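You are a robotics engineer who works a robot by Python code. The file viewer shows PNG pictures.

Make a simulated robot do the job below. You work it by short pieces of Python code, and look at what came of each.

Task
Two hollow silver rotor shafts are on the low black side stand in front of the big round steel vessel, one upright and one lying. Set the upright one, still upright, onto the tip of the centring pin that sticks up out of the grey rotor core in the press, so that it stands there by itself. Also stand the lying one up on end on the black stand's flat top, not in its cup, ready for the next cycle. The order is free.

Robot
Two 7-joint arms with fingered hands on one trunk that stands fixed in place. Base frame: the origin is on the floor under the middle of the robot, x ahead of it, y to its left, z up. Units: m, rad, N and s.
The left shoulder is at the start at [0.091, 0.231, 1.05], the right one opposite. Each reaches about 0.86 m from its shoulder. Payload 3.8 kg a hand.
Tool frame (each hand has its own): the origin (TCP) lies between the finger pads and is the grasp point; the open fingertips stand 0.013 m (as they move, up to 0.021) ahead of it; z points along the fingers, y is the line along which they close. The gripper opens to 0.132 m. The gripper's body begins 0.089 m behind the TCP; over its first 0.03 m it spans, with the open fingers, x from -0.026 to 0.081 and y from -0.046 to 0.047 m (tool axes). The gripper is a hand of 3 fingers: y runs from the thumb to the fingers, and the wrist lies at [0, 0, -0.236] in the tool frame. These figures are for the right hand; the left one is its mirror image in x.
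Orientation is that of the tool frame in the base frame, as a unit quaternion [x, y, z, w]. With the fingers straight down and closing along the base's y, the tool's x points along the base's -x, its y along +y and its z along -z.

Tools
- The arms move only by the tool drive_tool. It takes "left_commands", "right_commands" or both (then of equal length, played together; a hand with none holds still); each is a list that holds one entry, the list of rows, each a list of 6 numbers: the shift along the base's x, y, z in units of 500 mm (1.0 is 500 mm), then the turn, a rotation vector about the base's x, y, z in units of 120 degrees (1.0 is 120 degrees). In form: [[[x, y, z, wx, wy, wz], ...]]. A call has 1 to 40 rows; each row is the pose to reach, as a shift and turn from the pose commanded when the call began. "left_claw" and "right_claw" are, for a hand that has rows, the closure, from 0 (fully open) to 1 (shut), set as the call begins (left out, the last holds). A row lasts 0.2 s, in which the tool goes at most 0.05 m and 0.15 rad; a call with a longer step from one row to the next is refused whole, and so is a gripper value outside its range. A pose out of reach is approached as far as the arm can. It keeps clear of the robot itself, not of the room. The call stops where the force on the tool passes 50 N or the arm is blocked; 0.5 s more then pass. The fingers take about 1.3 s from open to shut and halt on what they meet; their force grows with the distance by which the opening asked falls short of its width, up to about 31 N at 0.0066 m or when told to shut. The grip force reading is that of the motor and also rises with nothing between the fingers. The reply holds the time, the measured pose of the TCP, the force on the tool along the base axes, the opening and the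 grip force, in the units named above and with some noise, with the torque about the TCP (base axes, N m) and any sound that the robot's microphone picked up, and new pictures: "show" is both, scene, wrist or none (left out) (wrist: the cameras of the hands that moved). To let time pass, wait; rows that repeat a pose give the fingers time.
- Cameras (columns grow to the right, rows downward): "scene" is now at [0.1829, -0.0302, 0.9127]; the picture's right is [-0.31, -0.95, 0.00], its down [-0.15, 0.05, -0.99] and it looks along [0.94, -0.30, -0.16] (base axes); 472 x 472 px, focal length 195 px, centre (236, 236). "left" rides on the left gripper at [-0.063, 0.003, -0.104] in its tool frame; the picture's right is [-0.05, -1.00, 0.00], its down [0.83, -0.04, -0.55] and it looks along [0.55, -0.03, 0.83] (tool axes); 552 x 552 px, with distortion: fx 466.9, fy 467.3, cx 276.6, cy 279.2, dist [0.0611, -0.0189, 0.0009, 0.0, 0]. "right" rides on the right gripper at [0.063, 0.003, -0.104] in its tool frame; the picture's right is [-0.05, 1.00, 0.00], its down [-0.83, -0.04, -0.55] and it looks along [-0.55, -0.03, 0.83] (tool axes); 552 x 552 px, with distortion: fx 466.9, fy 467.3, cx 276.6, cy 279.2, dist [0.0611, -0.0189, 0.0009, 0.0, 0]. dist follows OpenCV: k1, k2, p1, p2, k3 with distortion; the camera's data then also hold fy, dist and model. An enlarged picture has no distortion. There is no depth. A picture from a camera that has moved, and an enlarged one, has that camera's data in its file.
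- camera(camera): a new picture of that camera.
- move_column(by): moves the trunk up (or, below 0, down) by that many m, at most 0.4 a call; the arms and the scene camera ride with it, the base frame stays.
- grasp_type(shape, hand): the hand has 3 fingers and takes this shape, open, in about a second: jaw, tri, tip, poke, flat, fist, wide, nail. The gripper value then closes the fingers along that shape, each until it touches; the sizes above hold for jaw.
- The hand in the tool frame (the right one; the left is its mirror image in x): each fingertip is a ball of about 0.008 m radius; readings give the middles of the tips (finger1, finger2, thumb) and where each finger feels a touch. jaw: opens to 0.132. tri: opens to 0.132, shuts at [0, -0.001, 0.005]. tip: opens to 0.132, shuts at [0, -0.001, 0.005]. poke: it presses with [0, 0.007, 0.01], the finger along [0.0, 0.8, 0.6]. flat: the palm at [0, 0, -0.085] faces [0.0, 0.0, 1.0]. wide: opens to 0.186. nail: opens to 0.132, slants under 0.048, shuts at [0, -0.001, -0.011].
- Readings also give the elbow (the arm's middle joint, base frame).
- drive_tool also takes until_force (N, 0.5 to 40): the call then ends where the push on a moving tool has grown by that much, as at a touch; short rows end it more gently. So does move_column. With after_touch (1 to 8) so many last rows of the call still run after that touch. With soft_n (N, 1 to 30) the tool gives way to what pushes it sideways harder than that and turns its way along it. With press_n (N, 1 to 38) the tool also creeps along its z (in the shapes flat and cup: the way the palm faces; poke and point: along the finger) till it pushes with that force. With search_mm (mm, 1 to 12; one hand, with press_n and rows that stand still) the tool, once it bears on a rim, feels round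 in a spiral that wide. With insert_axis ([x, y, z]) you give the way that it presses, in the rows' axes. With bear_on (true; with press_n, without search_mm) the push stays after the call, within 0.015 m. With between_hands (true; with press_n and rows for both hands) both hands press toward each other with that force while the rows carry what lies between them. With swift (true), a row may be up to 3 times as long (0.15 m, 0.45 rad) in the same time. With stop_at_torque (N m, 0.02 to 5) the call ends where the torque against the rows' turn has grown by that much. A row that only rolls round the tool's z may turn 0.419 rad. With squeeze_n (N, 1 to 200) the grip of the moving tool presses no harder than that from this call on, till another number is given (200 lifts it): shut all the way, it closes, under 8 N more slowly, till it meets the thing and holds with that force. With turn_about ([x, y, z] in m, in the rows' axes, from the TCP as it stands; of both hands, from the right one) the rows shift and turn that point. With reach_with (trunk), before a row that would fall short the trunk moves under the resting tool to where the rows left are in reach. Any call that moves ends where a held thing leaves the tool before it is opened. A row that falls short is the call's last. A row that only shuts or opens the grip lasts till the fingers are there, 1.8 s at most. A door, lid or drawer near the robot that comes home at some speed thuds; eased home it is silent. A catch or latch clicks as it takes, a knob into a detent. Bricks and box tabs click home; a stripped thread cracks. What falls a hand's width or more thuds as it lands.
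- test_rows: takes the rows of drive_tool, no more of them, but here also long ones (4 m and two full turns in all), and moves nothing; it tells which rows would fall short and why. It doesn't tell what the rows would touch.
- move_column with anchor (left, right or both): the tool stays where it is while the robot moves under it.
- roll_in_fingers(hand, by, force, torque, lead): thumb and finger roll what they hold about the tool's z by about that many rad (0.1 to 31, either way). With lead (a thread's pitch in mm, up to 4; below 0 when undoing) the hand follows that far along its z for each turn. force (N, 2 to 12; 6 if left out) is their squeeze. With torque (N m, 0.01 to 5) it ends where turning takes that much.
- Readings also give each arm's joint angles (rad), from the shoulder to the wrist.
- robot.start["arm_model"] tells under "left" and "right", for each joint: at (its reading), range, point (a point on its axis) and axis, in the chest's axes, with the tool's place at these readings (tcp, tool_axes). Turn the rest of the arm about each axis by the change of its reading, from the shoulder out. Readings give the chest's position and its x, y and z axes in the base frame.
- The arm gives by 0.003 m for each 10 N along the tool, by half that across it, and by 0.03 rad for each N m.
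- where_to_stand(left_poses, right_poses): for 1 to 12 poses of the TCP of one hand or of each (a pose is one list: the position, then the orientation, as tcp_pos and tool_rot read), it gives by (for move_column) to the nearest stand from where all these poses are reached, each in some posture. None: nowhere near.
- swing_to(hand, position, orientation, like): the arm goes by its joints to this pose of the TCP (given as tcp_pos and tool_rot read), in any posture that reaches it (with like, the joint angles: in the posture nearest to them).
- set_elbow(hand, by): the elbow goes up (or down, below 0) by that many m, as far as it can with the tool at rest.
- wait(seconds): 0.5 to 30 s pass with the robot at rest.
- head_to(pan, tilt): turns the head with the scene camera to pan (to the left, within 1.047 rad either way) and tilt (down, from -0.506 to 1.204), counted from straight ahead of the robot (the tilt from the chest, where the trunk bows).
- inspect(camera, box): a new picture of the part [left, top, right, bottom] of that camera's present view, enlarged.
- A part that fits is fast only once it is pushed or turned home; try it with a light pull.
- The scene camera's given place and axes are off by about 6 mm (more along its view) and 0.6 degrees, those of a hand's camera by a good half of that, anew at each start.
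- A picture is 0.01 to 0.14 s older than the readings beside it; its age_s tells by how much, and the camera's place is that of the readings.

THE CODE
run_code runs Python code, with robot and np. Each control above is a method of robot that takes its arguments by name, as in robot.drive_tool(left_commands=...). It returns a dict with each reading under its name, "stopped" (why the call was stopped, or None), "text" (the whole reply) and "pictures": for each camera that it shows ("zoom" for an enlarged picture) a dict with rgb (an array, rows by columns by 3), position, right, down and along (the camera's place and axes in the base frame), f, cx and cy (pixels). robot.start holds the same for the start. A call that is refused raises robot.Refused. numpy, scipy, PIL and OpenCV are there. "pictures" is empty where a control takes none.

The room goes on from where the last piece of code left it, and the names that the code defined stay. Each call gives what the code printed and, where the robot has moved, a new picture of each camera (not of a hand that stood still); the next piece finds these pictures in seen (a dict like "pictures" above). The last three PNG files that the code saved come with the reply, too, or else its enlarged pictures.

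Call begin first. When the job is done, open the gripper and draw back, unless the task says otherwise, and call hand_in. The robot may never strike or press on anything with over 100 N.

Request:
begin()

```text
The code runs in /workdir/runs/start0.
clock: 0.0
left_tcp_pos: [0.4373, 0.0436, 1.1928]
left_tool_rot: [0.0, 1.0, -0.001, -0.001]
left_force: [-0.3, -0.7, -0.1]
left_torque: [0.02, 0.02, -0.01]
left_gripper_width: 0.1317
left_grip_force: 0.1
left_shape: jaw
left_fingertips: [[-0.012, 0.0735, 0.0055], [0.0116, 0.074, 0.0053], [0.0002, -0.0745, 0.0041]]
left_joint angles: [2.894, 0.817, -1.471, 1.197, -0.852, 2.011, -0.419]
left_elbow: [0.3125, 0.2712, 1.2841]
right_tcp_pos: [0.3348, -0.2858, 1.1924]
right_tool_rot: [0.001, 1.0, 0.0, 0.001]
right_force: [-0.6, -0.3, 0.0]
right_torque: [-0.02, 0.04, -0.01]
right_gripper_width: 0.1322
right_grip_force: 0.1
right_shape: jaw
right_fingertips: [[0.0115, 0.0739, 0.0049], [-0.0122, 0.0743, 0.0053], [-0.0002, -0.0753, 0.0039]]
right_joint angles: [0.688, 2.56, 0.464, 1.545, -0.524, 1.976, 2.152]
right_elbow: [0.1061, -0.4186, 1.2872]
trunk travel left (down, up): [-0.33, 0.152]
chest position: [0.0496, 0.0002, 1.029]
chest axes: [[0.8608, -0.0004, -0.509], [0.0004, 1.0, 0.0], [0.509, -0.0002, 0.8608]]
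head pan, tilt: [-0.311, 0.162]
at 0 s; pictures: scene, right, left
```

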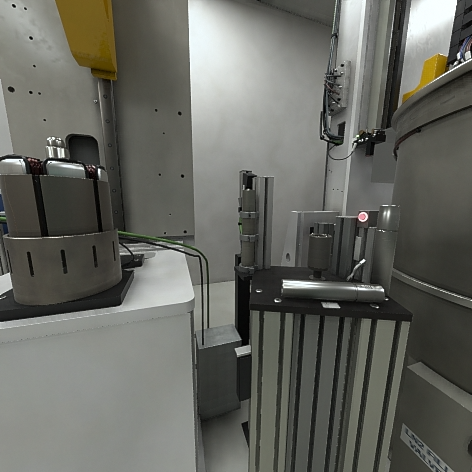

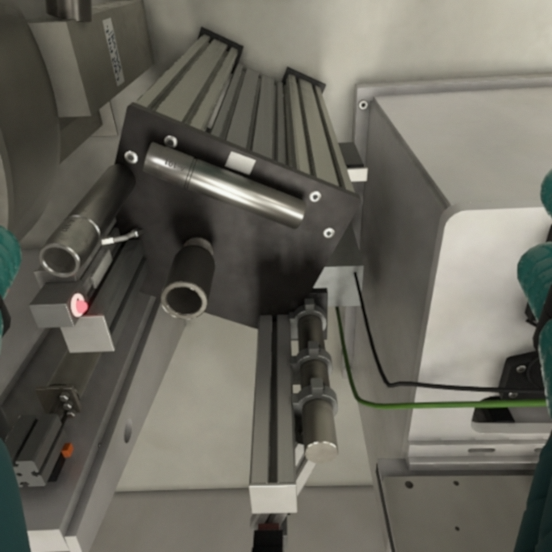

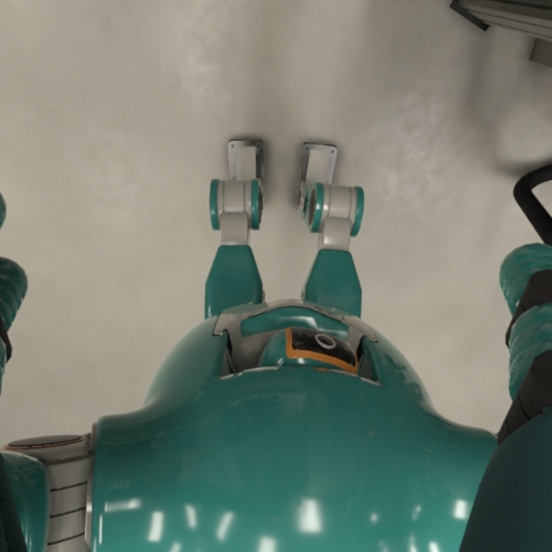

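```python
from PIL import Image
import json
print(robot.start.keys())
for k,v in robot.start['pictures'].items():
    print(k,{a:(b if a!='rgb' else b.shape) for a,b in v.items()})
print(robot.start['arm_model'])
def save(p,name):
    Image.fromarray(np.asarray(p['rgb']).astype(np.uint8)).save(name)
r=robot.inspect(camera='scene',box=[230,170,430,370]); z1=r['pictures']['zoom']; print({a:(b if a!='rgb' else b.shape) for a,b in z1.items()})
r=robot.inspect(camera='scene',box=[0,110,200,310]); z2=r['pictures']['zoom']
r=robot.inspect(camera='right',box=[20,80,380,440]); z3=r['pictures']['zoom']
```

```text
dict_keys(['stopped', 'text', 'clock', 'left_tcp_pos', 'left_tool_rot', 'left_force', 'left_torque', 'left_gripper_width', 'left_grip_force', 'left_shape', 'left_fingertips', 'left_joint angles', 'left_elbow', 'right_tcp_pos', 'right_tool_rot', 'right_force', 'right_torque', 'right_gripper_width', 'right_grip_force', 'right_shape', 'right_fingertips', 'right_joint angles', 'right_elbow', 'trunk travel left (down, up)', 'chest position', 'chest axes', 'head pan, tilt', 'pictures', 'arm_model'])
scene {'position': array([ 0.1829, -0.0302,  0.9127]), 'right': array([-0.3053, -0.9523,  0.    ]), 'down': array([-0.1533,  0.0491, -0.987 ]), 'along': array([ 0.9398, -0.3013, -0.161 ]), 'f': 194.8, 'cx': 236.0, 'cy': 236.0, 'age_s': 0.023, 'rgb': (472, 472, 3)}
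right {'position': array([ 0.2709, -0.2831,  1.2956]), 'right': array([5.370e-02, 9.986e-01, 6.000e-04]), 'down': array([ 0.8299, -0.0451,  0.556 ]), 'along': array([ 0.5552, -0.0293, -0.8312]), 'f': 466.9, 'cx': 276.6, 'cy': 279.2, 'fy': 467.3, 'dist': array([ 0.0611, -0.0189,  0.0009,  0.    ,  0.    ]), 'model': 'radial', 'age_s': 0.029, 'rgb': (552, 552, 3)}
left {'position': array([0.5023, 0.0479, 1.2942]), 'right': array([ 0.0525, -0.9986,  0.0019]), 'down': array([-0.8313, -0.0426,  0.5543]), 'along': array([-0.5535, -0.0306, -0.8323]), 'f': 466.9, 'cx': 276.6, 'cy': 279.2, 'fy': 467.3, 'dist': array([ 0.0611, -0.0189,  0.0009,  0.    ,  0.    ]), 'model': 'radial', 'age_s': 0.038, 'rgb': (552, 552, 3)}
{'left': {'at': [2.8941, 0.81664, -1.47184, 1.19712, -0.85155, 2.00992, -0.41923], 'range': [[-1.15192, 2.96706], [-0.40143, 2.56563], [-2.56563, 2.56563], [0.03491, 2.51327], [-2.86234, 2.86234], [-2.00713, 2.00713], [-3.00197, 3.00197]], 'point': [[0.02, 0.1739, 0.0], [0.025, 0.231, 0.0384], [0.0456, 0.2526, 0.1304], [0.0944, 0.274, 0.3517], [0.1096, 0.2121, 0.4283], [0.13, 0.0449, 0.5405], [0.158, 0.0449, 0.4932]], 'axis': [[0.0, -0.9553, -0.2955], [-0.9695, -0.0724, 0.234], [-0.213, -0.2228, -0.9513], [0.9767, -0.024, -0.2131], [-0.1007, 0.8259, -0.5547], [0.7859, 0.4079, 0.4648], [-0.5094, 0.0011, 0.8605]], 'slides': [False, False, False, False, False, False, False], 'tcp': [0.2504, 0.0447, 0.3372], 'tool_axes': [[-0.8605, -0.0009, -0.5094], [-0.0003, 1.0, -0.0014], [0.5094, -0.0011, -0.8605]]}, 'right': {'at': [0.68836, 2.56005, 0.46461, 1.54462, -0.52325, 1.97624, 2.15164], 'range': [[-1.15192, 2.96706], [-0.40143, 2.56563], [-2.56563, 2.56563], [0.03491, 2.51327], [-2.86234, 2.86234], [-2.00713, 2.00713], [-3.00197, 3.00197]], 'point': [[0.02, -0.1739, 0.0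], [0.033, -0.2415, 0.0044], [-0.0061, -0.2988, 0.0719], [-0.0834, -0.4171, 0.2503], [-0.0519, -0.3871, 0.3401], [0.0412, -0.2852, 0.4881], [0.0693, -0.2852, 0.4408]], 'axis': [[0.0, -0.9553, 0.2955], [-0.7723, -0.1877, -0.6069], [-0.404, -0.5922, 0.6972], [-0.7844, 0.6164, 0.0691], [0.46, 0.5033, 0.7315], [-0.4715, 0.8365, -0.2792], [0.51, 0.0004, -0.8602]], 'slides': [False, False, False, False, False, False, False], 'tcp': [0.1617, -0.2851, 0.2848], 'tool_axes': [[-0.8602, 0.001, -0.51], [0.0007, 1.0, 0.0008], [0.51, 0.0004, -0.8602]]}}
{'position': array([ 0.1829, -0.0302,  0.9127]), 'right': array([-0.3053, -0.9523,  0.    ]), 'down': array([-0.1533,  0.0491, -0.987 ]), 'along': array([ 0.9398, -0.3013, -0.161 ]), 'f': 459.7, 'cx': 14.2, 'cy': 155.8, 'age_s': 0.023, 'rgb': (472, 472, 3)}
at 0 s; pictures: 002_zoom.png, 003_zoom.png, 004_zoom.png
```

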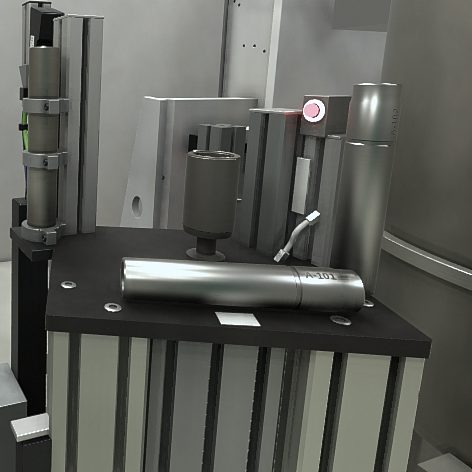

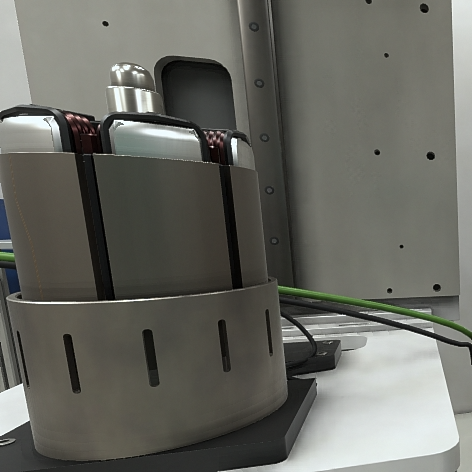

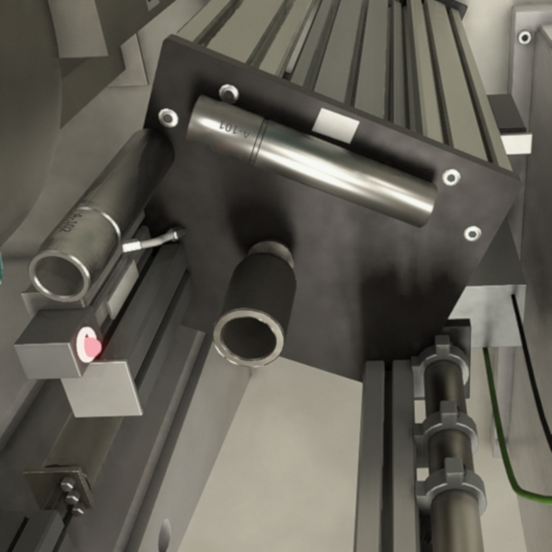

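```python
import cv2
from scipy.spatial.transform import Rotation as Rot
def ray(p,u,v):
    if 'dist' in p and p.get('dist') is not None:
        K=np.array([[p['f'],0,p['cx']],[0,p.get('fy',p['f']),p['cy']],[0,0,1]])
        xy=cv2.undistortPoints(np.array([[[u,v]]],float),K,np.array(p['dist'],float))[0,0]
    else:
        xy=[(u-p['cx'])/p['f'],(v-p['cy'])/p['f']]
    d=np.array(p['along'])+xy[0]*np.array(p['right'])+xy[1]*np.array(p['down'])
    return np.array(p['position'],float),d/np.linalg.norm(d)
def proj(p,X):
    X=np.atleast_2d(np.array(X,float))-np.array(p['position'])
    c=np.stack([X@np.array(p['right']),X@np.array(p['down']),X@np.array(p['along'])],1)
    x=c[:,0]/c[:,2]; y=c[:,1]/c[:,2]
    if 'dist' in p and p.get('dist') is not None:
        k1,k2,p1,p2,k3=p['dist']; r2=x*x+y*y; s=1+k1*r2+k2*r2**2+k3*r2**3
        x,y=x*s+2*p1*x*y+p2*(r2+2*x*x), y*s+p1*(r2+2*y*y)+2*p2*x*y
    return np.stack([p['cx']+p['f']*x,p['cy']+p.get('fy',p['f'])*y],1)
def tri(*obs):
    A=np.zeros((3,3));b=np.zeros(3);rs=[]
    for p,u,v in obs:
        o,d=ray(p,u,v);M=np.eye(3)-np.outer(d,d);A+=M;b+=M@o;rs.append((o,d))
    X=np.linalg.solve(A,b)
    return X.round(4),[round(float(np.linalg.norm(np.cross(X-o,d))),4) for o,d in rs]
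def onz(p,u,v,z):
    o,d=ray(p,u,v);return (o+d*(z-o[2])/d[2]).round(4)
np.set_printoptions(suppress=True,precision=4,linewidth=150)
print('upright top',tri((z1,378,85),(z3,59,275)))
print('cup top',tri((z1,214,155),(z3,249,338)))
print('bolt',tri((z1,68,285),(z3,473,233)))
print('bolt',tri((z1,113,307),(z3,451,177)))
print('bolt',tri((z1,341,320),(z3,229,92)))
print('bolt',tri((z1,367,303),(z3,168,117)))
print('corner',tri((z1,47,318),(z3,518,176)))
print('corner',tri((z1,431,342),(z3,167,37)))
print('lying end L',tri((z1,124,281),(z3,428,203)))
print('lying end R',tri((z1,362,292),(z3,195,118)))
print('led',tri((z1,314,110),(z3,90,346)))
print(ray(z2,130,64))
```

```text
upright top (array([ 0.499 , -0.502 ,  0.9081]), [0.0037, 0.0037])
cup top (array([ 0.612 , -0.4141,  0.8268]), [0.0029, 0.0029])
bolt (array([ 0.5929, -0.2227,  0.7023]), [0.0025, 0.0025])
bolt (array([ 0.5358, -0.2428,  0.7029]), [0.0025, 0.0025])
bolt (array([ 0.4524, -0.4246,  0.7025]), [0.0039, 0.0039])
bolt (array([ 0.47  , -0.4803,  0.7018]), [0.003, 0.003])
corner (array([ 0.5416, -0.181 ,  0.6981]), [0.0047, 0.0047])
corner (array([ 0.4074, -0.4668,  0.6995]), [0.0041, 0.0041])
lying end L (array([ 0.5526, -0.264 ,  0.7184]), [0.0027, 0.0027])
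lying end R (array([ 0.4622, -0.4533,  0.7222]), [0.0005, 0.0005])
led (array([ 0.5748, -0.5149,  0.8795]), [0.0026, 0.0026])
(array([ 0.1829, -0.0302,  0.9127]), array([0.8936, 0.3834, 0.2336]))
at 0 s; pictures: none, as the robot has not moved
```

```python
r=robot.head_to(pan=0.35,tilt=-0.3); s1=r['pictures']['scene']; save(s1,'s1.png'); print(r['text'])
r=robot.head_to(pan=0.35,tilt=0.1); s2=r['pictures']['scene']; save(s2,'s2.png')
r=robot.head_to(pan=-0.8,tilt=0.0); s3=r['pictures']['scene']; save(s3,'s3.png')
```

```text
clock: 1.4
left_tcp_pos: [0.4373, 0.0438, 1.1928]
left_tool_rot: [0.0, 1.0, -0.001, -0.001]
left_force: [0.6, 0.0, 0.4]
left_torque: [0.01, 0.01, 0.0]
left_gripper_width: 0.1317
left_grip_force: 0.1
left_shape: jaw
left_fingertips: [[-0.012, 0.0735, 0.0055], [0.0116, 0.074, 0.0053], [0.0002, -0.0745, 0.0041]]
left_joint angles: [2.894, 0.817, -1.471, 1.197, -0.852, 2.011, -0.419]
left_elbow: [0.3125, 0.2712, 1.2841]
right_tcp_pos: [0.335, -0.2856, 1.1924]
right_tool_rot: [0.001, 1.0, 0.0, 0.001]
right_force: [-0.3, -0.2, 0.6]
right_torque: [-0.02, 0.01, -0.02]
right_gripper_width: 0.1322
right_grip_force: 0.0
right_shape: jaw
right_fingertips: [[0.0115, 0.0739, 0.0049], [-0.0122, 0.0743, 0.0053], [-0.0002, -0.0753, 0.0039]]
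right_joint angles: [0.688, 2.56, 0.464, 1.545, -0.524, 1.976, 2.152]
right_elbow: [0.1061, -0.4186, 1.2872]
trunk travel left (down, up): [-0.33, 0.152]
chest position: [0.0496, 0.0002, 1.029]
chest axes: [[0.8608, 0.0, -0.509], [0.0, 1.0, 0.0], [0.509, 0.0, 0.8608]]
head pan, tilt: [0.347, 0.0]
cut short: leg 1
at 4 s; pictures: scene, s1.png, s2.png, s3.png
```

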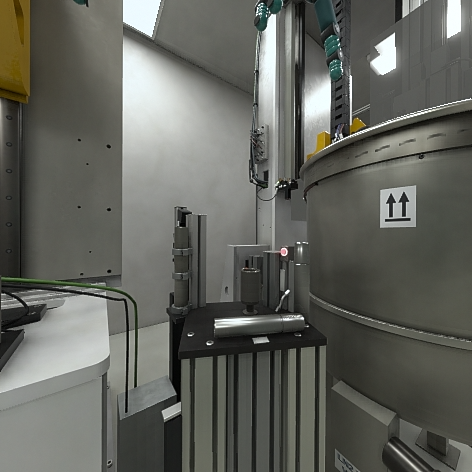

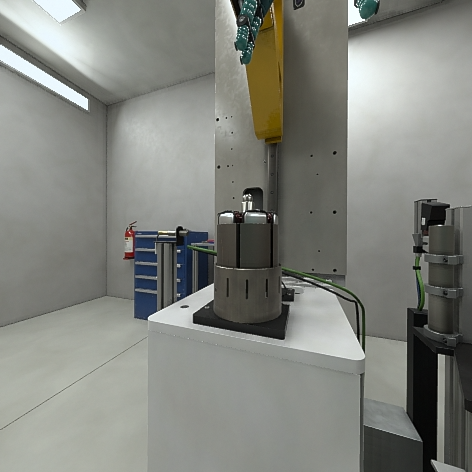

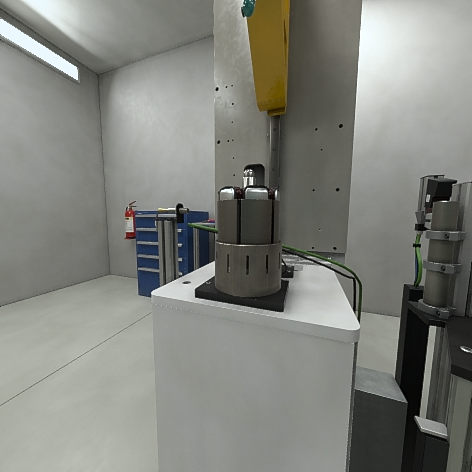

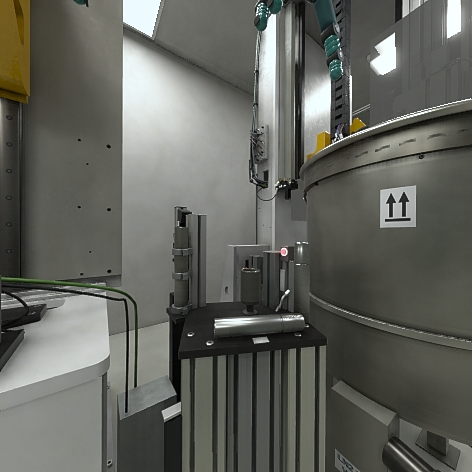

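```python
last={}
def upd(r):
    global last
    last=r; return r
def pose(h,r=None):
    r=r or last
    return np.array(r[h+'_tcp_pos']),Rot.from_quat(r[h+'_tool_rot'])
def brief(r,h='right'):
    print('t',r['clock'],'stopped',r['stopped'],'pos',r[h+'_tcp_pos'],'rot',r[h+'_tool_rot'],'F',r[h+'_force'],'T',r[h+'_torque'],'w',r[h+'_gripper_width'],'gf',r[h+'_grip_force'])
    print('  q',r[h+'_joint angles'],'elbow',r[h+'_elbow'],'chest',r['chest position'])
    extra=[l for l in r['text'].split('\n') if not l.startswith(('left_','right_','clock','trunk travel','chest','head pan'))]
    if extra: print('  ',extra)
def mkrows(dp,rv,step=0.04,astep=0.12,n=None,hold=0):
    dp=np.array(dp,float);rv=np.array(rv,float)
    n=n or max(1,int(np.ceil(max(np.linalg.norm(dp)/step,np.linalg.norm(rv)/astep))))
    rows=[list(np.r_[dp*(i/n)/0.5,rv*(i/n)/np.radians(120)]) for i in range(1,n+1)]
    return [[float(x) for x in r] for r in rows+[rows[-1]]*hold]
def rel(h,dp,rv=(0,0,0),step=0.04,astep=0.12,n=None,hold=0,claw=None,quiet=False,**kw):
    a={h+'_commands':[mkrows(dp,rv,step,astep,n,hold)]}
    if claw is not None: a[h+'_claw']=claw
    r=upd(robot.drive_tool(**a,**kw))
    if not quiet: brief(r,h)
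    return r
r=robot.head_to(pan=0.35,tilt=0.0); upd(r)
zs=robot.inspect(camera='scene',box=[200,150,300,250])['pictures']['zoom']; save(zs,'zs.png')
print(robot.test_rows(right_commands=[mkrows([0,0,0],[0,0,0.8])])['text'])
r=rel('right',[0,0,0],[0,0,0.8],show='both')
w1=r['pictures']['right']
```

```text
every row is in reach
right fingertips at the last pose, as now bent (base frame): [[0.273, -0.242, 1.187], [0.29, -0.225, 1.187], [0.388, -0.337, 1.188]]
t 7.6 stopped None pos [0.3352, -0.2858, 1.1926] rot [-0.39, 0.921, 0.001, 0.002] F [0.6, 0.1, 0.0] T [0.03, -0.02, 0.0] w 0.1322 gf 0.1
  q [0.625, 2.501, 0.59, 1.539, -0.567, 2.014, 1.417] elbow [0.1181, -0.4266, 1.2782] chest [0.0496, 0.0001, 1.0293]
   ["right joints allow a turn about the tool's z of: [1.571, -4.363]"]
at 8 s; pictures: scene, right, zs.png
```

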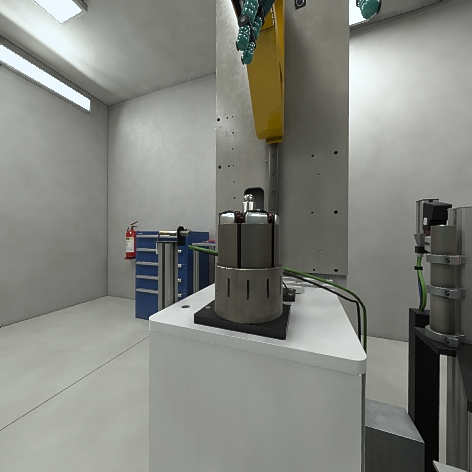

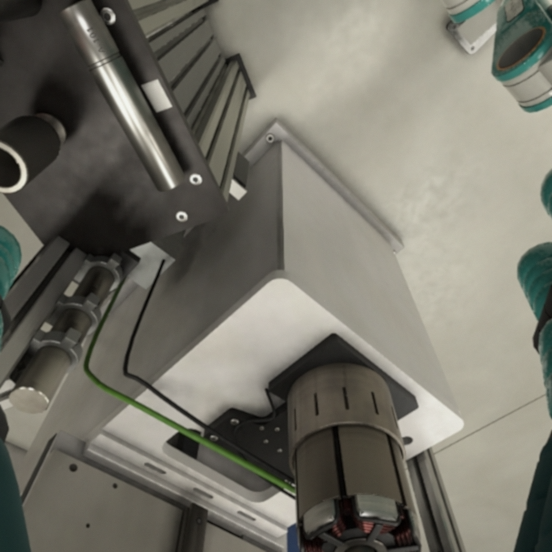

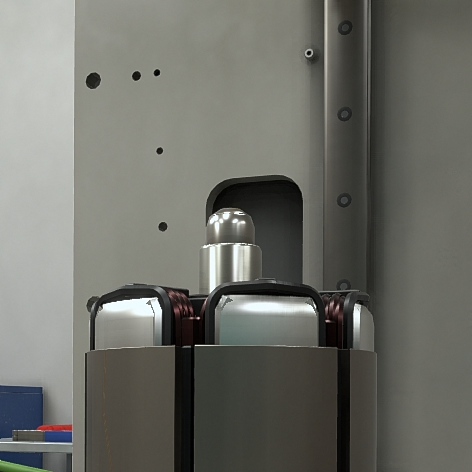

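```python
rv=np.array([0.72,-0.70,0])*0.55
print(robot.test_rows(right_commands=[mkrows([0.03,0.03,0],rv)])['text'])
r=rel('right',[0.03,0.03,0],rv,show='both')
w2=r['pictures']['right']; s4=r['pictures']['scene']
```

```text
every row is in reach
right fingertips at the last pose, as now bent (base frame): [[0.306, -0.209, 1.182], [0.32, -0.194, 1.195], [0.42, -0.306, 1.189]]
t 9.1 stopped None pos [0.3634, -0.2549, 1.1921] rot [-0.375, 0.886, 0.106, 0.253] F [0.1, -0.2, 0.0] T [0.03, -0.02, 0.01] w 0.1322 gf 0.0
  q [0.878, 2.155, 0.597, 1.791, -0.693, 1.637, 1.621] elbow [0.1175, -0.5071, 1.2004] chest [0.0495, 0.0002, 1.0294]
   ["right joints allow a turn about the tool's z of: [1.745, -4.712]"]
at 9 s; pictures: scene, right
```

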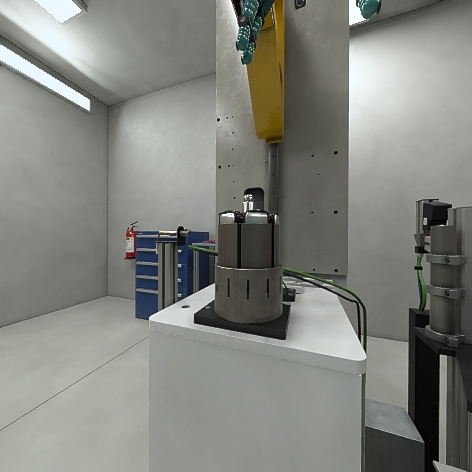

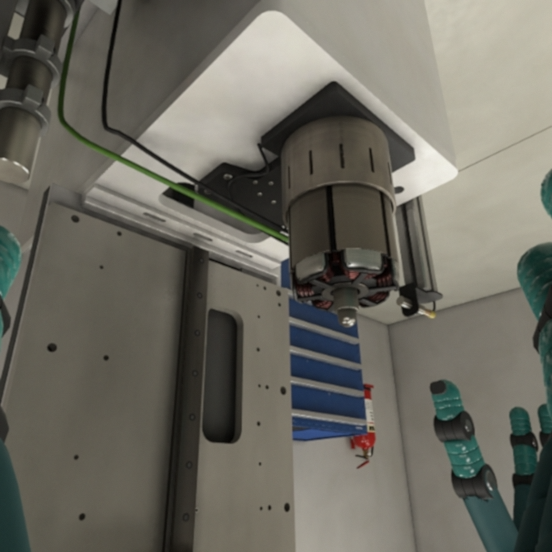

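```python
zp=robot.inspect(camera='right',box=[286,230,406,350])['pictures']['zoom']; save(zp,'zp.png')
print(tri((zs,231,208),(w2,349,324)))
r=rel('right',[0.0,0.0,0],np.array([0.72,-0.70,0])*0.5,show='both')
w3=r['pictures']['right']
```

```text
(array([0.6666, 0.1759, 1.0373]), [0.0009, 0.0009])
t 10.5 stopped None pos [0.3647, -0.2561, 1.1925] rot [-0.336, 0.795, 0.197, 0.465] F [0.4, -0.2, -0.2] T [0.01, 0.02, 0.01] w 0.1322 gf 0.1
  q [1.054, 1.583, 0.819, 2.11, -1.047, 1.583, 1.918] elbow [0.1893, -0.5446, 1.0551] chest [0.0494, 0.0003, 1.0294]
   ["right joints allow a turn about the tool's z of: [1.047, -5.061]"]
at 10 s; pictures: scene, right, zp.png
```

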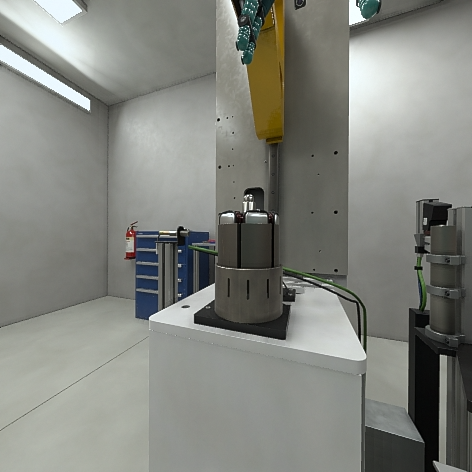

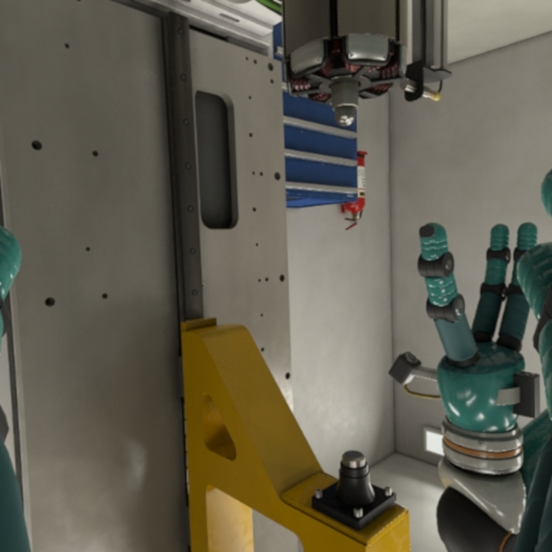

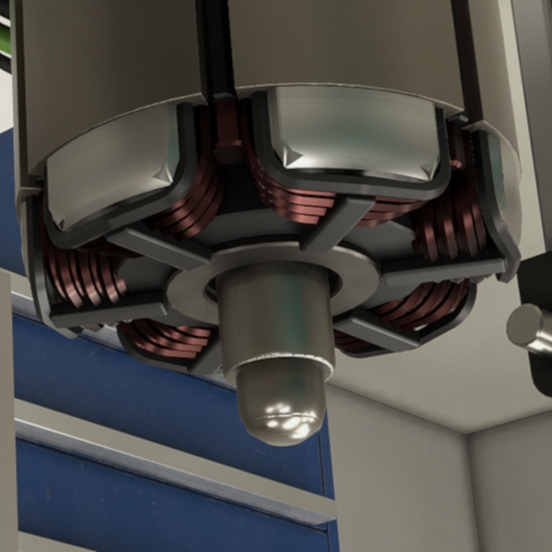

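```python
def nearaxis(p,u,v,xy):
    o,d=ray(p,u,v); t=np.dot(np.array(xy)-o[:2],d[:2])/np.dot(d[:2],d[:2]); X=o+t*d
    return X.round(4), round(float(np.cross(np.r_[d[:2]/np.linalg.norm(d[:2]),0],np.r_[X[:2]-np.array(xy),0])[2]),4)
pin=[0.6666,0.1759]
print('punch',nearaxis(w3,353,460,pin))
print('pin w3',nearaxis(w3,345,122,pin))
for uv in [(231,208),(207,232),(255,232),(200,246),(261,246),(200,290),(261,290),(86,352),(376,352)]:
    print(uv,nearaxis(zs,*uv,pin))
for uv in [(282,445),(236,400),(326,400),(224,373),(334,368),(217,285),(329,280),(167,285),(382,275)]:
    print(uv,nearaxis(zp,*uv,pin))
up=[0.499,-0.502]
for uv in [(353,85),(402,85),(346,143),(392,143),(340,260),(380,260)]:
    print(uv,nearaxis(z1,*uv,up))
print(onz(z3,29,273,0.908),onz(z3,89,277,0.908),onz(z3,36,273,0.908),onz(z3,82,277,0.908))
```

```text
punch (array([0.6705, 0.1729, 1.4966]), -0.0049)
pin w3 (array([0.6664, 0.176 , 1.0329]), 0.0002)
(231, 208) (array([0.6664, 0.1765, 1.0379]), 0.0006)
(207, 232) (array([0.6624, 0.189 , 1.0248]), 0.0138)
(255, 232) (array([0.6698, 0.1637, 1.0245]), -0.0126)
(200, 246) (array([0.661 , 0.1927, 1.0171]), 0.0177)
(261, 246) (array([0.6706, 0.1605, 1.0167]), -0.0159)
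(200, 290) (array([0.661 , 0.1927, 0.9928]), 0.0177)
(261, 290) (array([0.6706, 0.1605, 0.9925]), -0.0159)
(86, 352) (array([0.6322, 0.2484, 0.9581]), 0.0802)
(376, 352) (array([0.6768, 0.0991, 0.9575]), -0.0775)
(282, 445) (array([0.6693, 0.1738, 1.0404]), -0.0034)
(236, 400) (array([0.6793, 0.1659, 1.025 ]), -0.0162)
(326, 400) (array([0.6576, 0.1824, 1.0272]), 0.0111)
(224, 373) (array([0.6816, 0.1639, 1.0159]), -0.0192)
(334, 368) (array([0.6548, 0.1843, 1.0171]), 0.0145)
(217, 285) (array([0.6816, 0.1639, 0.9863]), -0.0192)
(329, 280) (array([0.6538, 0.185 , 0.9878]), 0.0157)
(167, 285) (array([0.6933, 0.1535, 0.9854]), -0.0349)
(382, 275) (array([0.64  , 0.1938, 0.9881]), 0.0321)
(353, 85) (array([ 0.5176, -0.4884,  0.9086]), 0.0231)
(402, 85) (array([ 0.4871, -0.5095,  0.9088]), -0.0141)
(346, 143) (array([ 0.5178, -0.4883,  0.8509]), 0.0232)
(392, 143) (array([ 0.4885, -0.5087,  0.8538]), -0.0124)
(340, 260) (array([ 0.5126, -0.4923,  0.7285]), 0.0167)
(380, 260) (array([ 0.4861, -0.5101,  0.7365]), -0.0152)
[ 0.4933 -0.522   0.908 ] [ 0.4983 -0.4854  0.908 ] [ 0.4936 -0.5177  0.908 ] [ 0.498  -0.4898  0.908 ]
at 10 s; pictures: none, as the robot has not moved
```

```python
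def Rdown(yaw,tilt=0):
    # fingers down, camera looking toward yaw; tilt forward
    return Rot.from_rotvec([0,0,yaw])*Rot.from_rotvec([0,-tilt,0])*Rot.from_quat([0,1,0,0])
def Rside(yaw,pitch=0):
    # tool z horizontal toward yaw (pitch down), tool x up
    M=np.array([[0,0,1],[0,-1,0],[1,0,0]],float).T
    return Rot.from_rotvec([0,0,yaw])*Rot.from_rotvec([0,pitch,0])*Rot.from_matrix(M)
def goto(h,P,R=None,test=True,**kw):
    p,q=pose(h)
    dp=np.array(P)-p; rv=(R*q.inv()).as_rotvec() if R is not None else np.zeros(3)
    if test:
        t=robot.test_rows(**{h+'_commands':[mkrows(dp,rv,kw.get('step',0.04),kw.get('astep',0.12))]})['text']
        if not t.startswith('every row'):
            print('NOT MOVED:',t); return None
    return rel(h,dp,rv,**kw)
print(Rside(0).as_matrix())
r=goto('right',[0.36,-0.36,1.17],Rdown(-0.6,0.05),show='both')
w4=r['pictures']['right']
```

```text
[[ 0.  0.  1.]
 [ 0. -1.  0.]
 [ 1.  0.  0.]]
t 13.8 stopped None pos [0.3604, -0.3604, 1.1706] rot [0.298, 0.954, -0.009, 0.021] F [0.7, -0.1, -0.5] T [0.01, -0.03, -0.01] w 0.1322 gf 0.0
  q [0.726, 2.417, 0.377, 1.543, -0.731, 1.99, 2.632] elbow [0.1117, -0.4558, 1.2588] chest [0.0495, 0.0001, 1.0291]
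   ["right joints allow a turn about the tool's z of: [0.524, -5.585]"]
at 14 s; pictures: scene, right
```

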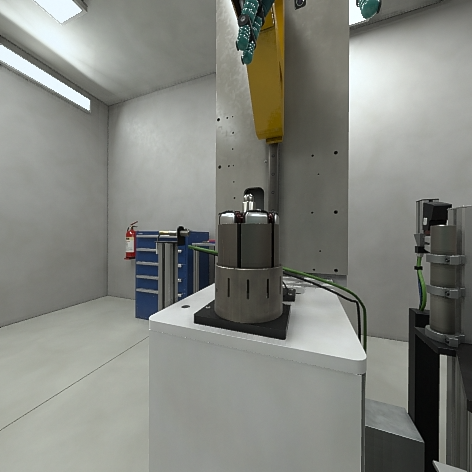

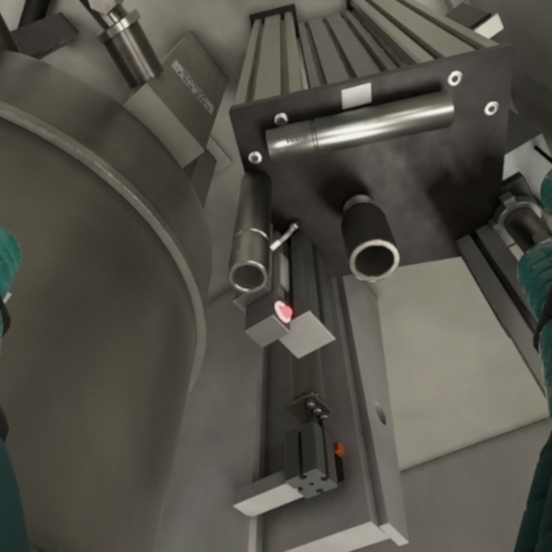

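```python
za=robot.inspect(camera='right',box=[200,90,410,380])['pictures']['zoom']; save(za,'za.png')
print({a:b for a,b in s3.items() if a!='rgb'})
from scipy.optimize import least_squares
obs=[(w4,2,82),(w4,60,122),(w4,100,162),(w4,140,208),(w4,170,250),(w4,197,315),(s3,312,298),(s3,340,311),(s3,380,325),(s3,420,335),(s3,468,344)]
def res(x):
    return [np.linalg.norm(onz_(p,u,v,x[3])[:2]-x[:2])-x[2] for p,u,v in obs]
def onz_(p,u,v,z):
    o,d=ray(p,u,v);return (o+d*(z-o[2])/d[2])
s=least_squares(res,[0.4,-1.0,0.4,0.7]); print(s.x,s.fun)
for p,u,v in obs: print(onz(p,u,v,s.x[3]))
print('rim',[nearaxis(s3,301,172,[0.65,-0.75])])
print('up top',tri((z3,59,275),(w4,248,277),(z1,378,85)))
for uv in [(230,108),(512,44),(328,276),(456,256),(500,210),(255,158),(280,119),(455,78),(491,108)]: print(uv,onz(w4,*uv,0.70))
print(tri((w4,255,158),(z3,168,117),(z1,367,303)),tri((w4,455,78),(z3,451,177),(z1,113,307),(w1,195,179)),tri((w4,491,108),(z3,473,233),(z1,68,285),(w1,181,216)))
```

```text
{'position': array([ 0.1681, -0.0542,  0.9285]), 'right': array([-0.565 , -0.8251,  0.    ]), 'down': array([ 0.0006, -0.0004, -1.    ]), 'along': array([ 0.8251, -0.565 ,  0.0007]), 'f': 194.8, 'cx': 236.0, 'cy': 236.0, 'age_s': 0.049}
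[ 0.3803 -1.0454  0.4107  0.7051] [ 0.0125  0.0075 -0.0025 -0.009  -0.0097 -0.0075  0.014   0.0063  0.0052 -0.0027 -0.0143]
[ 0.2287 -0.6503  0.7051]
[ 0.2947 -0.636   0.7051]
[ 0.3552 -0.6379  0.7051]
[ 0.4294 -0.6467  0.7051]
[ 0.5013 -0.6631  0.7051]
[ 0.6146 -0.7172  0.7051]
[ 0.5936 -0.6782  0.7051]
[ 0.4725 -0.6388  0.7051]
[ 0.3678 -0.6297  0.7051]
[ 0.2965 -0.646   0.7051]
[ 0.2296 -0.6787  0.7051]
rim [(array([ 0.6787, -0.7283,  1.1927]), 0.036)]
up top (array([ 0.4988, -0.5021,  0.9081]), [0.0034, 0.0006, 0.004])
(230, 108) [ 0.4049 -0.4658  0.7   ]
(512, 44) [ 0.543  -0.1794  0.7   ]
(328, 276) [ 0.6813 -0.5109  0.7   ]
(456, 256) [ 0.7643 -0.344   0.7   ]
(500, 210) [ 0.7307 -0.2659  0.7   ]
(255, 158) [ 0.4705 -0.4811  0.7   ]
(280, 119) [ 0.4512 -0.4264  0.7   ]
(455, 78) [ 0.5372 -0.2419  0.7   ]
(491, 108) [ 0.5942 -0.223   0.7   ]
(array([ 0.4701, -0.4804,  0.7017]), [0.0002, 0.003, 0.0031]) (array([ 0.5362, -0.2435,  0.7023]), [0.0013, 0.0021, 0.003, 0.0024]) (array([ 0.5937, -0.224 ,  0.7011]), [0.0008, 0.0019, 0.0035, 0.0029])
at 14 s; pictures: za.png
```

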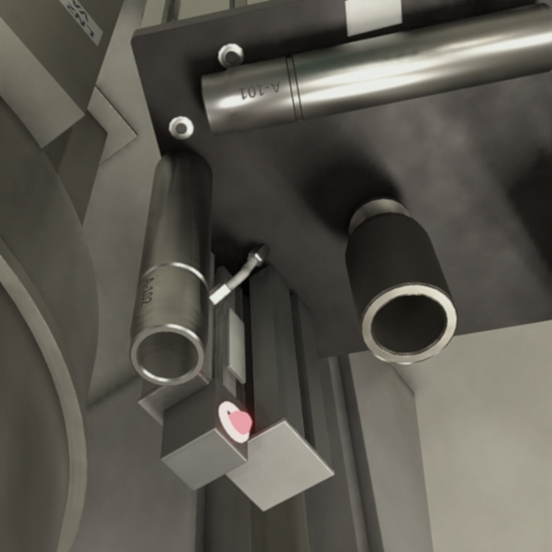

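```python
def RsideL(yaw,pitch=0):
    return Rside(yaw,pitch)*Rot.from_rotvec([0,0,np.pi])
def PQ(P,R): return [float(x) for x in list(P)+list(R.as_quat())]
print('post',tri((s1,160,236),(w2,405,302)),tri((s1,183,231),(w2,433,314)))
print('table corners',tri((s1,148,318),(w2,457,170)),tri((s1,365,360),(w2,270,13)))
def test(h,P,R):
    p,q=pose(h); dp=np.array(P)-p; rv=(R*q.inv()).as_rotvec()
    print(robot.test_rows(**{h+'_commands':[mkrows(dp,rv)]})['text'])
test('left',[0.45,0.40,1.19],RsideL(0,0.7))
test('left',[0.55,0.40,1.12],RsideL(-0.9,0.0))
print(robot.where_to_stand(left_poses=[PQ([0.55,0.40,1.12],RsideL(-0.9,0.0))],right_poses=[PQ([0.499,-0.502,0.83],Rside(-0.45)),PQ([0.667,0.176,1.15],Rside(0.5)),PQ([0.667,0.176,1.2],Rside(0.5))])['text'])
test('right',[0.36,-0.40,1.0],Rside(-0.45))
```

```text
post (array([0.7426, 0.5025, 0.9129]), [0.0245, 0.0245]) (array([0.6585, 0.3848, 0.959 ]), [0.0193, 0.0193])
table corners (array([0.5617, 0.4024, 0.7216]), [0.0037, 0.0037]) (array([ 0.5666, -0.0602,  0.7179]), [0.0007, 0.0007])
every row is in reach
left fingertips at the last pose, as now bent (base frame): [[0.462, 0.475, 1.195], [0.446, 0.475, 1.177], [0.453, 0.326, 1.187]]
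every row is in reach
left fingertips at the last pose, as now bent (base frame): [[0.611, 0.443, 1.132], [0.611, 0.443, 1.108], [0.494, 0.351, 1.12]]
by: 0.0
right hand would fall short: row 9, 10, 11, 12, 13, 14, 15, 16, 17, 18, 19, 20, 21, 22, 23, 24, 25, 26 (row 9: joint 2, 7 at its end (1 is at the shoulder); short by 0.008 m and 0.14 rad; the last pose is in reach with the trunk moved by 0.15 m; with reach_with the robot looks for a place from which the rows are in reach)
right fingertips at the last pose, as now bent (base frame): [[0.331, -0.467, 1.012], [0.331, -0.467, 0.988], [0.396, -0.333, 0.999]]
at 14 s; pictures: scene
```

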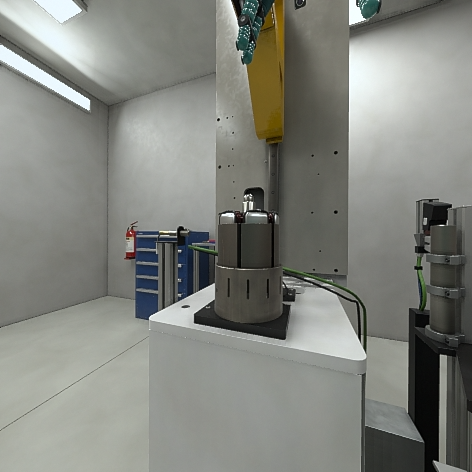

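```python
r=goto('left',[0.43,0.38,1.19],RsideL(0,0.7))
r=goto('left',[0.54,0.41,1.13],RsideL(-0.9,0.0),show='both')
l1=r['pictures']['left']
```

```text
t 16.1 stopped None pos [0.4289, 0.3784, 1.1899] rot [0.001, 0.906, 0.001, 0.423] F [-0.1, 0.3, -0.3] T [0.02, -0.02, 0.02] w 0.1317 gf 0.0
  q [2.519, 2.028, -0.942, 2.079, -1.386, 1.662, -0.892] elbow [0.1137, 0.5431, 1.1293] chest [0.0502, 0.0007, 1.0278]
   ["left joints allow a turn about the tool's z of: [2.094, -3.84]"]
t 18.5 stopped None pos [0.5409, 0.4135, 1.1301] rot [0.309, 0.637, -0.308, 0.636] F [0.0, -0.6, -0.2] T [-0.02, 0.0, 0.03] w 0.1317 gf 0.2
  q [2.655, 2.126, -2.004, 1.559, 0.028, 0.97, -2.976] elbow [0.1016, 0.5537, 1.0833] chest [0.0502, -0.0008, 1.0267]
   ["left joints allow a turn about the tool's z of: [0.0, -6.109]"]
at 18 s; pictures: scene, left
```

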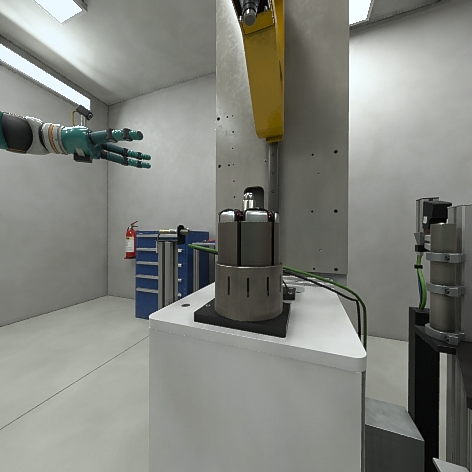

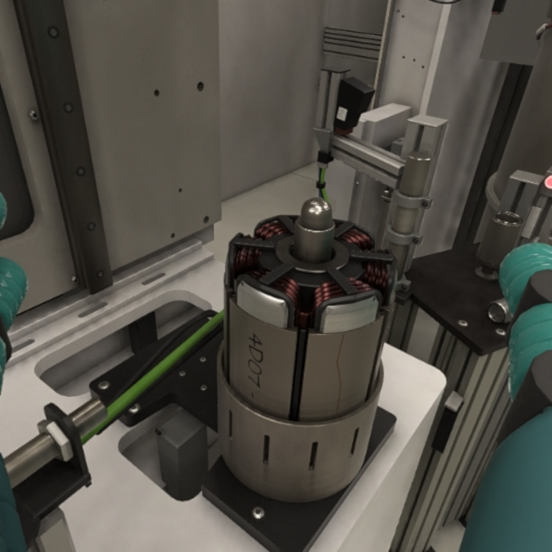

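```python
print(tri((zs,231,208),(w2,349,324),(l1,317,198),(w3,345,124)))
robot.head_to(pan=-0.6,tilt=0.1)
r=goto('right',[0.36,-0.34,1.17],Rdown(0.95,0.0))
r=goto('right',[0.38,-0.34,1.15],Rside(-0.45,np.pi/2-0.1))
test('right',[0.40,-0.38,1.05],Rside(-0.45,0.8))
test('right',[0.42,-0.44,0.97],Rside(-0.45,0.0))
test('right',[0.41,-0.459,0.83],Rside(-0.45,0.0))
```

```text
(array([0.6726, 0.1818, 1.0346]), [0.0059, 0.001, 0.0045, 0.0017])
t 23.1 stopped None pos [0.3581, -0.3375, 1.1682] rot [-0.458, 0.889, 0.0, 0.002] F [1.1, 0.0, 0.1] T [0.01, -0.02, 0.0] w 0.1322 gf 0.1
  q [0.623, 2.396, 0.52, 1.529, -0.702, 2.019, 1.157] elbow [0.1282, -0.4558, 1.255] chest [0.051, 0.0003, 1.029]
   ["right joints allow a turn about the tool's z of: [1.92, -4.014]"]
t 26.6 stopped None pos [0.38, -0.342, 1.1505] rot [0.974, -0.22, 0.05, 0.013] F [0.1, 0.1, 0.5] T [-0.03, -0.01, 0.02] w 0.1322 gf 0.1
  q [0.466, 2.286, 0.763, 1.606, -0.874, 1.998, -0.496] elbow [0.1456, -0.4744, 1.2295] chest [0.0501, 0.0004, 1.0298]
   ["right joints allow a turn about the tool's z of: [3.665, -2.443]"]
every row is in reach
right fingertips at the last pose, as now bent (base frame): [[0.38, -0.451, 1.055], [0.364, -0.444, 1.038], [0.437, -0.313, 1.048]]
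right hand would fall short: row 8, 9, 10, 11, 12, 13 (row 8: joint 4 at its end (1 is at the shoulder); short by 0.013 m and 0.087 rad; the last pose is in reach with the trunk moved by 0.1 m; with reach_with the robot looks for a place from which the rows are in reach)
right fingertips at the last pose, as now bent (base frame): [[0.394, -0.508, 0.982], [0.394, -0.508, 0.958], [0.457, -0.373, 0.971]]
right hand would fall short: row 6, 7, 8, 9, 10, 11, 12, 13 (row 6: joint 4 at its end (1 is at the shoulder); short by 0.003 m and 0.017 rad; another posture of the arm reaches the last pose; with reach_with the robot looks for a place from which the rows are in reach)
right fingertips at the last pose, as now bent (base frame): [[0.384, -0.527, 0.842], [0.384, -0.527, 0.818], [0.447, -0.392, 0.831]]
at 27 s; pictures: scene, right, left
```

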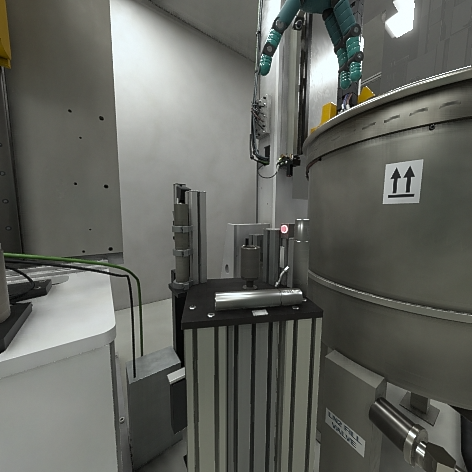

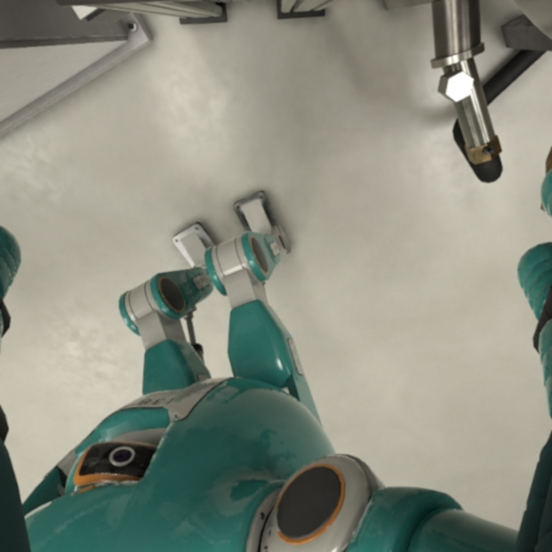

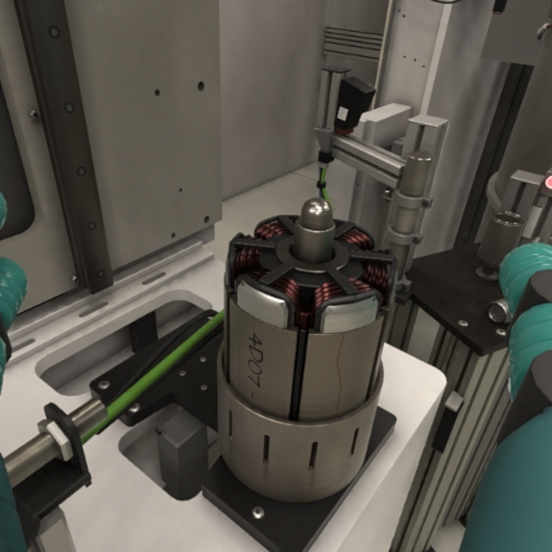

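```python
r=upd(robot.move_column(by=0.14,anchor='both')); brief(r); brief(r,'left'); print(r['chest axes'],r['trunk travel left (down, up)'])
AM=robot.start['arm_model']
def fk(h,q,r=None):
    r=r or last
    m=AM[h]; R=np.eye(3); t=np.zeros(3); pts=[]
    for i in range(7):
        a=np.array(m['axis'][i]); p=np.array(m['point'][i])
        pts.append(R@p+t)
        Ri=Rot.from_rotvec(a/np.linalg.norm(a)*(q[i]-m['at'][i])).as_matrix()
        t=R@(p-Ri@p)+t; R=R@Ri
    C=np.array(r['chest axes']).T; c=np.array(r['chest position'])
    return C@(R@np.array(m['tcp'])+t)+c, C@R@np.array(m['tool_axes']).T, np.array([C@p+c for p in pts])
P,Rm,pts=fk('right',r['right_joint angles']); print(P,Rot.from_matrix(Rm).as_quat(),pts)
test('right',[0.42,-0.44,0.97],Rside(-0.45,0.0))
test('right',[0.41,-0.459,0.83],Rside(-0.45,0.0))
```

```text
t 27.9 stopped None pos [0.3822, -0.3416, 1.1508] rot [0.974, -0.222, 0.049, 0.012] F [0.3, -0.2, 0.7] T [-0.02, -0.01, 0.03] w 0.1322 gf 0.1
  q [0.417, 2.246, 0.744, 1.686, -0.892, 1.937, -0.473] elbow [0.1438, -0.4803, 1.2483] chest [0.0461, -0.0002, 1.0547]
   ['left hand out of reach, approached as far as the arm can: row 1']
t 27.9 stopped None pos [0.5423, 0.4129, 1.1295] rot [0.309, 0.637, -0.308, 0.635] F [0.6, -0.2, -0.4] T [0.02, 0.0, 0.0] w 0.1317 gf 0.2
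  q [2.909, 2.149, -2.32, 1.555, -0.021, 0.958, -3.014] elbow [0.1023, 0.5522, 1.0972] chest [0.0461, -0.0002, 1.0547]
   ['left hand out of reach, approached as far as the arm can: row 1']
[[0.8781, 0.0, -0.4785], [0.0, 1.0, 0.0], [0.4785, 0.0, 0.8781]] [-0.356, 0.126]
[ 0.3824 -0.3413  1.1502] [ 0.9739 -0.2212  0.049   0.0119] [[ 0.0637 -0.1741  1.0451]
 [ 0.0717 -0.2426  1.0426]
 [ 0.0867 -0.319   1.1   ]
 [ 0.1431 -0.4826  1.2478]
 [ 0.2176 -0.4487  1.3048]
 [ 0.361  -0.3307  1.3853]
 [ 0.366  -0.3331  1.3305]]
right hand would fall short: row 7, 8, 9, 10, 11, 12, 13 (row 7: joint 4 at its end (1 is at the shoulder); short by 0.004 m and 0.035 rad; the last pose is in reach with the trunk moved by 0.1 m; with reach_with the robot looks for a place from which the rows are in reach)
right fingertips at the last pose, as now bent (base frame): [[0.392, -0.509, 0.981], [0.392, -0.509, 0.957], [0.456, -0.374, 0.97]]
right hand would fall short: row 6, 7, 8, 9, 10, 11, 12, 13 (row 6: joint 4 at its end (1 is at the shoulder); short by 0.012 m and 0.052 rad; another posture of the arm reaches the last pose; with reach_with the robot looks for a place from which the rows are in reach)
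right fingertips at the last pose, as now bent (base frame): [[0.382, -0.528, 0.841], [0.382, -0.528, 0.817], [0.446, -0.393, 0.83]]
at 28 s; pictures: scene, left
```

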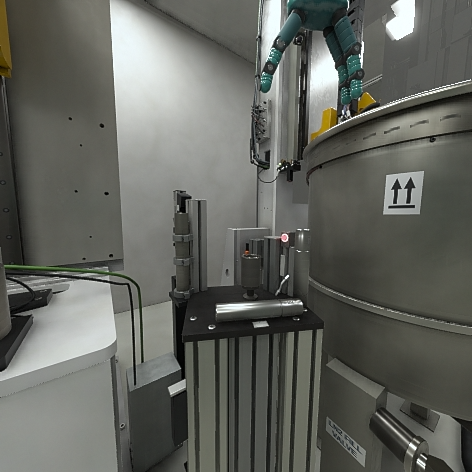

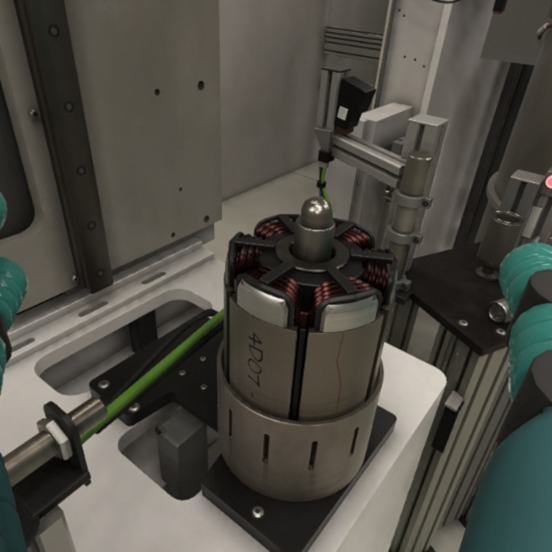

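```python
r=upd(robot.move_column(by=0.12)); brief(r); brief(r,'left'); print(r['chest axes'],r['trunk travel left (down, up)'])
test('right',[0.42,-0.44,0.97],Rside(-0.45,0.0))
test('right',[0.41,-0.459,0.83],Rside(-0.45,0.0))
def ik(h,P,R,q0,w=0.01,r=None):
    lo,hi=np.array(AM[h]['range']).T
    def res(q):
        p,Rm,_=fk(h,q,r)
        return np.r_[(p-P)*5,Rot.from_matrix(Rm@R.as_matrix().T).as_rotvec(),w*(q-q0)]
    s=least_squares(res,np.clip(q0,lo+0.03,hi-0.03),bounds=(lo+0.02,hi-0.02))
    return s.x,np.linalg.norm(s.fun[:6])
q=np.array(r['right_joint angles'])
for P,R in [([0.42,-0.40,1.15],Rside(-0.45,0.8)),([0.43,-0.44,1.0],Rside(-0.45,0.3)),([0.42,-0.464,0.9],Rside(-0.45,0)),([0.42,-0.464,0.83],Rside(-0.45,0)),([0.499,-0.502,0.83],Rside(-0.45,0)),([0.499,-0.502,0.95],Rside(-0.45,0)),([0.52,-0.4,1.1],Rside(-0.2,0)),([0.58,-0.1,1.2],Rside(0.2,0)),([0.667,0.176,1.2],Rside(0.5,0)),([0.667,0.176,1.15],Rside(0.5,0))]:
    q,e=ik('right',np.array(P),R,q); print(P,q.round(2),round(e,3),fk('right',q)[2][[3,5]].round(2).tolist())
```

```text
t 29.9 stopped None pos [0.3842, -0.341, 1.2686] rot [0.974, -0.222, 0.049, 0.011] F [0.2, 1.0, 0.1] T [0.02, 0.0, 0.01] w 0.1322 gf 0.0
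  q [-0.051, 2.534, 0.492, 1.518, -0.703, 1.635, -0.775] elbow [0.0809, -0.4131, 1.4399] chest [-0.0108, -0.0012, 1.1792]
   ['the left hand was carried 0.1 m aside']
t 29.9 stopped None pos [0.4419, 0.4127, 1.406] rot [0.35, 0.531, -0.258, 0.727] F [-0.2, -0.1, 0.7] T [0.01, -0.01, -0.05] w 0.1317 gf 0.1
  q [2.978, 2.142, -2.419, 1.541, -0.03, 0.953, -3.005] elbow [0.0311, 0.5525, 1.2393] chest [-0.0108, -0.0012, 1.1792]
   ['the left hand was carried 0.1 m aside']
[[0.9889, 0.0, -0.1486], [0.0, 1.0, 0.0001], [0.1486, -0.0001, 0.9889]] [-0.476, 0.006]
right hand would fall short: row 8, 9, 10, 11, 12, 13 (row 8: joint 4 at its end (1 is at the shoulder); short by 0.019 m and 0.087 rad; another posture of the arm reaches the last pose; with reach_with the robot looks for a place from which the rows are in reach)
right fingertips at the last pose, as now bent (base frame): [[0.39, -0.509, 0.984], [0.39, -0.509, 0.96], [0.454, -0.375, 0.972]]
right hand would fall short: row 9, 10, 11, 12, 13 (row 9: joint 4, 5 at its end (1 is at the shoulder); short by 0.03 m and 0.105 rad; another posture of the arm reaches the last pose; with reach_with the robot looks for a place from which the rows are in reach)
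right fingertips at the last pose, as now bent (base frame): [[0.38, -0.528, 0.844], [0.38, -0.528, 0.82], [0.444, -0.394, 0.832]]
[0.42, -0.4, 1.15] [-0.    1.98  0.51  2.29 -1.8   1.37 -0.18] 0.0 [[0.06, -0.53, 1.31], [0.27, -0.33, 1.32]]
[0.43, -0.44, 1.0] [ 0.15  1.66 -0.25  2.47 -2.84  1.33  0.13] 0.199 [[0.05, -0.56, 1.2], [0.25, -0.35, 1.12]]
[0.42, -0.464, 0.9] [-0.12 -0.14  0.47  2.1  -2.84  0.25 -1.85] 0.001 [[-0.05, -0.21, 0.86], [0.21, -0.36, 0.9]]
[0.42, -0.464, 0.83] [-0.15 -0.08  0.4   1.86 -2.82 -0.   -1.84] 0.0 [[-0.06, -0.23, 0.86], [0.21, -0.36, 0.83]]
[0.499, -0.502, 0.83] [ 0.1   0.03  0.49  1.63 -2.83  0.02 -1.84] 0.0 [[0.02, -0.27, 0.85], [0.29, -0.4, 0.83]]
[0.499, -0.502, 0.95] [ 0.21 -0.07  0.64  1.99 -2.84  0.45 -1.93] 0.0 [[0.05, -0.24, 0.85], [0.29, -0.4, 0.95]]
[0.52, -0.4, 1.1] [ 0.53 -0.14  0.69  2.33 -2.84  1.07 -2.04] 0.001 [[0.15, -0.2, 0.88], [0.29, -0.35, 1.1]]
[0.58, -0.1, 1.2] [ 1.66  1.13 -1.25  2.2  -2.84  1.23  0.01] 0.142 [[0.28, -0.44, 1.25], [0.35, -0.15, 1.24]]
[0.667, 0.176, 1.2] [ 2.52  0.03 -2.55  1.31 -2.84  0.7   1.35] 0.064 [[0.25, -0.07, 1.37], [0.45, 0.08, 1.2]]
[0.667, 0.176, 1.15] [ 2.43 -0.02 -2.55  1.29 -2.84  0.79  1.34] 0.077 [[0.27, -0.06, 1.34], [0.45, 0.08, 1.15]]
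at 30 s; pictures: scene, right, left
```

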